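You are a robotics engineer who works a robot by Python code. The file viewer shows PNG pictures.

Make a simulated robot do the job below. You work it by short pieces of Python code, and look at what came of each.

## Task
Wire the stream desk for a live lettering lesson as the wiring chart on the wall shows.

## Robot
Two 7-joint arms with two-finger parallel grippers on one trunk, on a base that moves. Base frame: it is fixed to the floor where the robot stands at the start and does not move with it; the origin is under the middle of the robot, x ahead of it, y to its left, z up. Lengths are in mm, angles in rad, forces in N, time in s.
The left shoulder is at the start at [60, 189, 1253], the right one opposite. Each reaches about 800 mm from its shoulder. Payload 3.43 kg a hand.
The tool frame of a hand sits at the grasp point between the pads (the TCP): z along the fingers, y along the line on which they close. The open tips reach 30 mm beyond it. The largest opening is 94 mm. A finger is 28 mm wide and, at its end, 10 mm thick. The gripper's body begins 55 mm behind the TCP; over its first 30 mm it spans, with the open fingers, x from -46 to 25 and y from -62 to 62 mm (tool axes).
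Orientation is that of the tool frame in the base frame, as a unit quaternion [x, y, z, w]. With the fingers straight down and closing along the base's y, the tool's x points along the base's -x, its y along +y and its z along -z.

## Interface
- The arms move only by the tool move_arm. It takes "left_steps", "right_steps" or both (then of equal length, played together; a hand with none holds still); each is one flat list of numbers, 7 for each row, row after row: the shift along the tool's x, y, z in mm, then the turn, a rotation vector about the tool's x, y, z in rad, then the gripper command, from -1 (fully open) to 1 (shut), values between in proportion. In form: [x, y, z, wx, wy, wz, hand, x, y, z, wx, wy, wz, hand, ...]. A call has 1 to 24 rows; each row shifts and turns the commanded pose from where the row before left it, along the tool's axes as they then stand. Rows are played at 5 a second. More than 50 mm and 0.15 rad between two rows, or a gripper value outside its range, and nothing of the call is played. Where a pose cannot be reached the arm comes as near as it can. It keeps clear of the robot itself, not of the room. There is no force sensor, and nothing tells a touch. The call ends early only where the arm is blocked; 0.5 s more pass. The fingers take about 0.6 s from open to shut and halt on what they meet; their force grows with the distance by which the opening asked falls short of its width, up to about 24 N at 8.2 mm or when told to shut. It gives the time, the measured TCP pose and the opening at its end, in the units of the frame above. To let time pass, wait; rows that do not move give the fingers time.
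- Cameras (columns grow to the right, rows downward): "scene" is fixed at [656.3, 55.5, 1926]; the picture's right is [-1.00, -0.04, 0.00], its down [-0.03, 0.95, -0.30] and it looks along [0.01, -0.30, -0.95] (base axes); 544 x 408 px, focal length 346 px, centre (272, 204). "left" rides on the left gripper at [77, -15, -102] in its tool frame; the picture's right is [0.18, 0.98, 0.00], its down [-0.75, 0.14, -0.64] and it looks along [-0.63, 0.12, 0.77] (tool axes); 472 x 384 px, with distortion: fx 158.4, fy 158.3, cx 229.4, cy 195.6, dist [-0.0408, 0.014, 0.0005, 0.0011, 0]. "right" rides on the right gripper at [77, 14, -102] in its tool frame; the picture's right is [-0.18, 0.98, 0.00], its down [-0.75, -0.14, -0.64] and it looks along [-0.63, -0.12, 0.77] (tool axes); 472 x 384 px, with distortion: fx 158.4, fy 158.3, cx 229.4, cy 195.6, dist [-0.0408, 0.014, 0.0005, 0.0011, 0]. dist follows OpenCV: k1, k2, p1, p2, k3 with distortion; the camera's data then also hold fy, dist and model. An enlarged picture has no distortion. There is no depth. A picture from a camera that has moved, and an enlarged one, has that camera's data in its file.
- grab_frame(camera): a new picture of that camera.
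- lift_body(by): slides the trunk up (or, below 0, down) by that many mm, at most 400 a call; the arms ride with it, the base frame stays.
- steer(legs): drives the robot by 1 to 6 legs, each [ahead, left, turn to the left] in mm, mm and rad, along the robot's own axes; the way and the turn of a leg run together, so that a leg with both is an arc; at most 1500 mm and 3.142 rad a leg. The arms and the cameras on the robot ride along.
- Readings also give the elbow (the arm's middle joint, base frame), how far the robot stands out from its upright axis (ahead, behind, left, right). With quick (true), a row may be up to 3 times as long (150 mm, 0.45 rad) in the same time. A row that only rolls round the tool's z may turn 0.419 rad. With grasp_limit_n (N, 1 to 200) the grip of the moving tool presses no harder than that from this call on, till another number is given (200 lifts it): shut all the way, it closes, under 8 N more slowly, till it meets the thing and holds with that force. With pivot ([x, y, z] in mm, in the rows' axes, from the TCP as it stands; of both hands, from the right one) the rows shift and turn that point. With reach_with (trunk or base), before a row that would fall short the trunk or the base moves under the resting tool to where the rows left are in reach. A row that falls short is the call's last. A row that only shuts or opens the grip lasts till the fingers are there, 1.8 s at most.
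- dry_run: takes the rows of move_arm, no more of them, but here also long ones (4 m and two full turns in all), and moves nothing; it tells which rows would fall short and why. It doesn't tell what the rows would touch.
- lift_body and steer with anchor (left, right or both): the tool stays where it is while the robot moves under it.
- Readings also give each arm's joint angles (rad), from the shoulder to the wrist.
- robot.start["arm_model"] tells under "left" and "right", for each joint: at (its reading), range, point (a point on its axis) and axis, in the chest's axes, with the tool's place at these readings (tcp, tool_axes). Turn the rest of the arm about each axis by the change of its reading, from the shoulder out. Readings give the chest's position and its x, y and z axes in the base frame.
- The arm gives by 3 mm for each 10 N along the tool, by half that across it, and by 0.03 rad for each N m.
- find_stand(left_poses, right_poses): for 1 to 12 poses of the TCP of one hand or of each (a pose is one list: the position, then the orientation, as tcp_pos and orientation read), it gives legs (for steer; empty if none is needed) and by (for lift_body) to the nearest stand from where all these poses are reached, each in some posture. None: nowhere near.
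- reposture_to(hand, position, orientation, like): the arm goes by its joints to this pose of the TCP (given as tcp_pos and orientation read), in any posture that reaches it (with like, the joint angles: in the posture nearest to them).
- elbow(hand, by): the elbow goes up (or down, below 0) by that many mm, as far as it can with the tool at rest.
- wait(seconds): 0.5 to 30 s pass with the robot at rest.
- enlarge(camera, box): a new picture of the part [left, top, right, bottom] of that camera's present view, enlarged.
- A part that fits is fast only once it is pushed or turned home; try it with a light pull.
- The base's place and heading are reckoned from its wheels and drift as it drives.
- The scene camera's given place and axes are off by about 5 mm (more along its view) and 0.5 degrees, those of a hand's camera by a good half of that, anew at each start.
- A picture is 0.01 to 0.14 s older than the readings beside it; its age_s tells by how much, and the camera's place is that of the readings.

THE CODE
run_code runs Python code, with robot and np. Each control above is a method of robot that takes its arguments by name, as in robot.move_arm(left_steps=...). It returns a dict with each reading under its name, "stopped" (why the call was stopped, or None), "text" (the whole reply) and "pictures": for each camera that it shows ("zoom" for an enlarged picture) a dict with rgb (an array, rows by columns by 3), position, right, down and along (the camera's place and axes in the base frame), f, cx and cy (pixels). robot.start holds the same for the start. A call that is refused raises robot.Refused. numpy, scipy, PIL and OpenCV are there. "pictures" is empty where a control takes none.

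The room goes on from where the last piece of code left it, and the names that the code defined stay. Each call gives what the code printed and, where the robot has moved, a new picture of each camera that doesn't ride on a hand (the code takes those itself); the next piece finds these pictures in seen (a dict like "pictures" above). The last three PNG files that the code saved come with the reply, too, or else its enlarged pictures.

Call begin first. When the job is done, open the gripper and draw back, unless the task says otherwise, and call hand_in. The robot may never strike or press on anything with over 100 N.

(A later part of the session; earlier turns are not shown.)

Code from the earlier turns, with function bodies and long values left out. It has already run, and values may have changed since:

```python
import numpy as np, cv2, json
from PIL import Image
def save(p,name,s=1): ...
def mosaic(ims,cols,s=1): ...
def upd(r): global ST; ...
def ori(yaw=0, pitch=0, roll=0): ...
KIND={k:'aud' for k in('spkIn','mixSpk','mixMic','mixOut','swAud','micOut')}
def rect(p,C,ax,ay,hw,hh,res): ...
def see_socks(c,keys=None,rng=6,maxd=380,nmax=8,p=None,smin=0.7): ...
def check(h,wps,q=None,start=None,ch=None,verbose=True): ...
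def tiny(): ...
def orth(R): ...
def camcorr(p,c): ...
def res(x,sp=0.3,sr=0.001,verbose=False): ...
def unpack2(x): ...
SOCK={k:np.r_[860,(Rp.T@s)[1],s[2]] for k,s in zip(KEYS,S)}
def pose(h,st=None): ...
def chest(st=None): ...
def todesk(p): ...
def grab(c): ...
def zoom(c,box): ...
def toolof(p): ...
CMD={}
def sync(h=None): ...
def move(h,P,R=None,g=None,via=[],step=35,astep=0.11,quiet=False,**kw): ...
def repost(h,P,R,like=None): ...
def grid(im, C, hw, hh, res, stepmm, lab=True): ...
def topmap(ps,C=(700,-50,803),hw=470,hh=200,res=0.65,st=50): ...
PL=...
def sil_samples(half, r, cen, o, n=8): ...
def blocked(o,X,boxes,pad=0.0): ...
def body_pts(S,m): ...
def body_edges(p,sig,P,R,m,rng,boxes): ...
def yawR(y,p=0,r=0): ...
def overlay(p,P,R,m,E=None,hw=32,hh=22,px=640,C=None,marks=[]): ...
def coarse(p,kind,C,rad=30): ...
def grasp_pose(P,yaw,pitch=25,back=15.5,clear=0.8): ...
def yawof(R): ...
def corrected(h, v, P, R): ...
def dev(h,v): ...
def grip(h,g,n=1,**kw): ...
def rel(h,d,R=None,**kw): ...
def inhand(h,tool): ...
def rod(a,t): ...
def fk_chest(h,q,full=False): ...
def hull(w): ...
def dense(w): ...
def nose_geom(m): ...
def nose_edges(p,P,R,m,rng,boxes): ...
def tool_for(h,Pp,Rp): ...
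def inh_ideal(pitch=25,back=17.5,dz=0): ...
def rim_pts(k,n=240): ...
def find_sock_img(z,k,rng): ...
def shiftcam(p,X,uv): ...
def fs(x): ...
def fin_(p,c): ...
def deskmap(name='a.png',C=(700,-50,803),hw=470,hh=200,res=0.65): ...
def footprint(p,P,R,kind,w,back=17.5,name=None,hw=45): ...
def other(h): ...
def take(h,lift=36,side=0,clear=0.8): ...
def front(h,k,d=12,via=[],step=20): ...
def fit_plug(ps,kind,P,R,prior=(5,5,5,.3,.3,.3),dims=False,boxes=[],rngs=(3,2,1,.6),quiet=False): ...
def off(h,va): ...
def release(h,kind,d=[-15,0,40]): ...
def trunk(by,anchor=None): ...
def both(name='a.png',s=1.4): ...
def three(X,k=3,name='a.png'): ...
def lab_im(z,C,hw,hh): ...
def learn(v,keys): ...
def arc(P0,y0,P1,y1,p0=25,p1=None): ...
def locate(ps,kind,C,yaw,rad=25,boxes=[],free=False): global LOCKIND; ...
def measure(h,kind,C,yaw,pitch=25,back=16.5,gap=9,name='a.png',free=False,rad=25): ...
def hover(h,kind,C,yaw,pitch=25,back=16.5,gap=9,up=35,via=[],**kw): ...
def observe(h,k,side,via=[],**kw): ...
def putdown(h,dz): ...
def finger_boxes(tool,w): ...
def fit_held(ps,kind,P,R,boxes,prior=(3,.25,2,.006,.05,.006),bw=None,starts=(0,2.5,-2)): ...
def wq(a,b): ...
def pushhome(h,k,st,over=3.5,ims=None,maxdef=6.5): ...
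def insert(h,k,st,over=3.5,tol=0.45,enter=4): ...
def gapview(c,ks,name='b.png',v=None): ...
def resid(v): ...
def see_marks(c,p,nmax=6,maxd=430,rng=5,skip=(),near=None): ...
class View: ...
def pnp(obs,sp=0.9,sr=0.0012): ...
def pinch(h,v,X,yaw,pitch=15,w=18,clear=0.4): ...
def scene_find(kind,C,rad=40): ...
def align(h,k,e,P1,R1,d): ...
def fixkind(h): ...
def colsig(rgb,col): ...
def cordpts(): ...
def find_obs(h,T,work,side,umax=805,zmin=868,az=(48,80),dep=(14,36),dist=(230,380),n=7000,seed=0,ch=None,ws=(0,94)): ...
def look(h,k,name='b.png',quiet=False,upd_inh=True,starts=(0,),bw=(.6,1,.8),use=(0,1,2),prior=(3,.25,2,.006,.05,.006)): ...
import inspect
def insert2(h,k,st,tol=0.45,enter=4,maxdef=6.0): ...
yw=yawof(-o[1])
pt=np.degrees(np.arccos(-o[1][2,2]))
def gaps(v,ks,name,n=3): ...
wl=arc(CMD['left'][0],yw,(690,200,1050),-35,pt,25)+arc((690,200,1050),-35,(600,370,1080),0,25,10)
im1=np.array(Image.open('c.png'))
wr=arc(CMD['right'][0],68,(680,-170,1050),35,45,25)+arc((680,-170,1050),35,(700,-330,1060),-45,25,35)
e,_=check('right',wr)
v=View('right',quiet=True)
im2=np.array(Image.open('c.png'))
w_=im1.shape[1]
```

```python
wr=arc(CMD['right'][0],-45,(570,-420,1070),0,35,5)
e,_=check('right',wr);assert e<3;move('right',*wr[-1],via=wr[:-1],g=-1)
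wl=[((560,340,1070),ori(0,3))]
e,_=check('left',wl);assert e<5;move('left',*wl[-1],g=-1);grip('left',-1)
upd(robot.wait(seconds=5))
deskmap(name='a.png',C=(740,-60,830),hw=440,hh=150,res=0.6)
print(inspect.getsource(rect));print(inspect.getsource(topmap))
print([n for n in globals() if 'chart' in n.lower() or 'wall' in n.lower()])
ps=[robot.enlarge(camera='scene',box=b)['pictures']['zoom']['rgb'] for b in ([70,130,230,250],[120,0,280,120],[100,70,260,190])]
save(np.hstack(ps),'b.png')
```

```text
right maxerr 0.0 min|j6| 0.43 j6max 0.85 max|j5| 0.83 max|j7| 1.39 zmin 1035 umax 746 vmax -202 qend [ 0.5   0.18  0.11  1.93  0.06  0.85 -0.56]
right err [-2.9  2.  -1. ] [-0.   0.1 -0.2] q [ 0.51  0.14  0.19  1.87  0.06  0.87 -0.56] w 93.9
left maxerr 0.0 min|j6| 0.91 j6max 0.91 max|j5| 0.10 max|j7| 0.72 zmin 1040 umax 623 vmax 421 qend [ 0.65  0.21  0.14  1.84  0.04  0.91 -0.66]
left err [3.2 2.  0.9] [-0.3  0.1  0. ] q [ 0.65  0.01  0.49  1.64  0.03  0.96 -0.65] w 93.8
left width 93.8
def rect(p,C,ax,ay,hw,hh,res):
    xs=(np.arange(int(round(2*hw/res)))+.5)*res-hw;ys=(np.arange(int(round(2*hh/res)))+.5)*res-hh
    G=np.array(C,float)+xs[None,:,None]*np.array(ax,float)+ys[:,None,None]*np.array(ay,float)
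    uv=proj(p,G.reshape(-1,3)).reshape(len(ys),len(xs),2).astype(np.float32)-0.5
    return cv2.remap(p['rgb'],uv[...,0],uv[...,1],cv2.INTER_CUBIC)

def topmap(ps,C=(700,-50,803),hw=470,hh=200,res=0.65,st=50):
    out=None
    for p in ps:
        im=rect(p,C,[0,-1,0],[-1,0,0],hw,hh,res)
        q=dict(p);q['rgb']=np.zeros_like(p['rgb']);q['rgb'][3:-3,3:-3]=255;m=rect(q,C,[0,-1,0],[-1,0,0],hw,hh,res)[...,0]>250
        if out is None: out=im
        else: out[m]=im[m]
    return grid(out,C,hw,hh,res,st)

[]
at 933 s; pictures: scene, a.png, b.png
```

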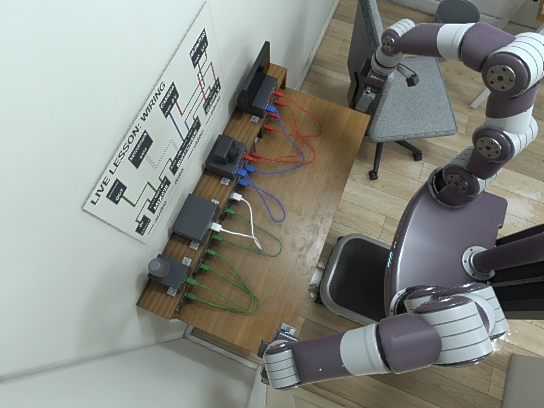

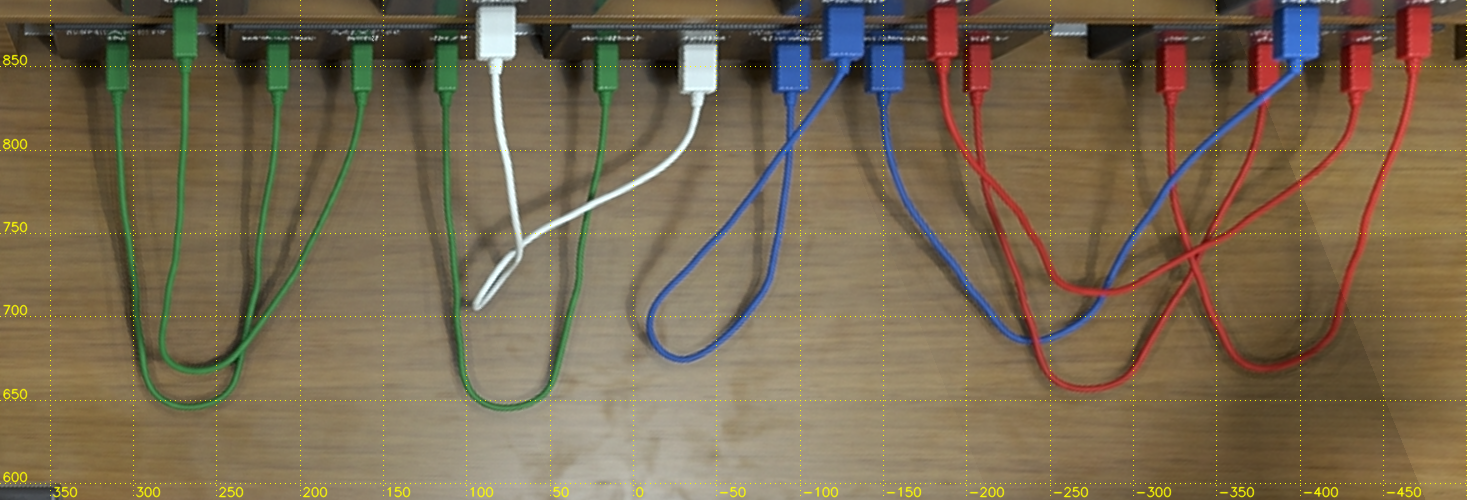

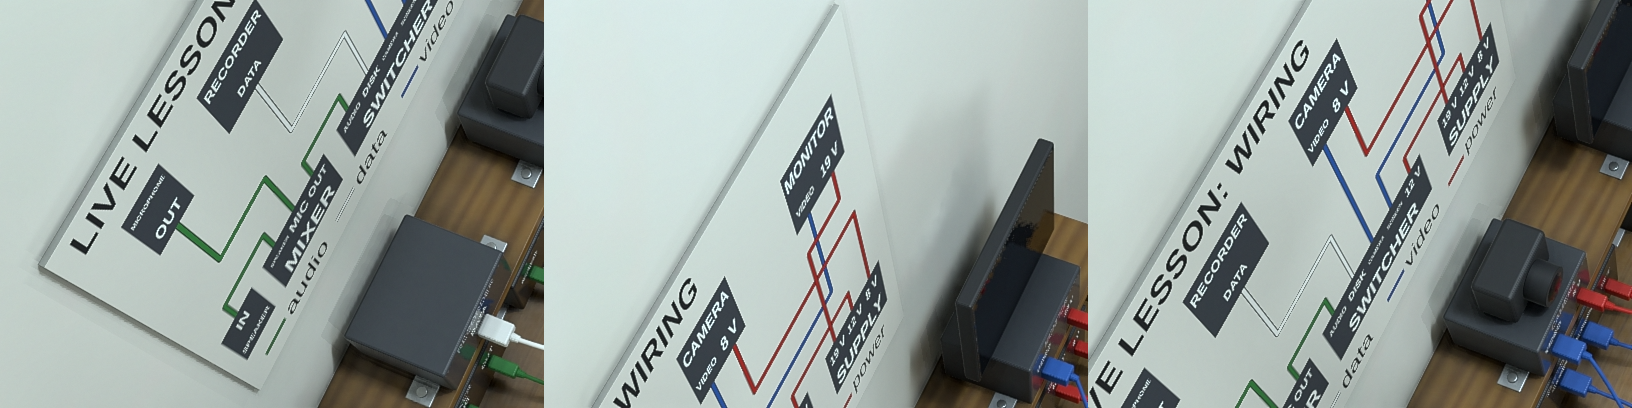

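Request:
hand_in()

```text
Handed in.
```

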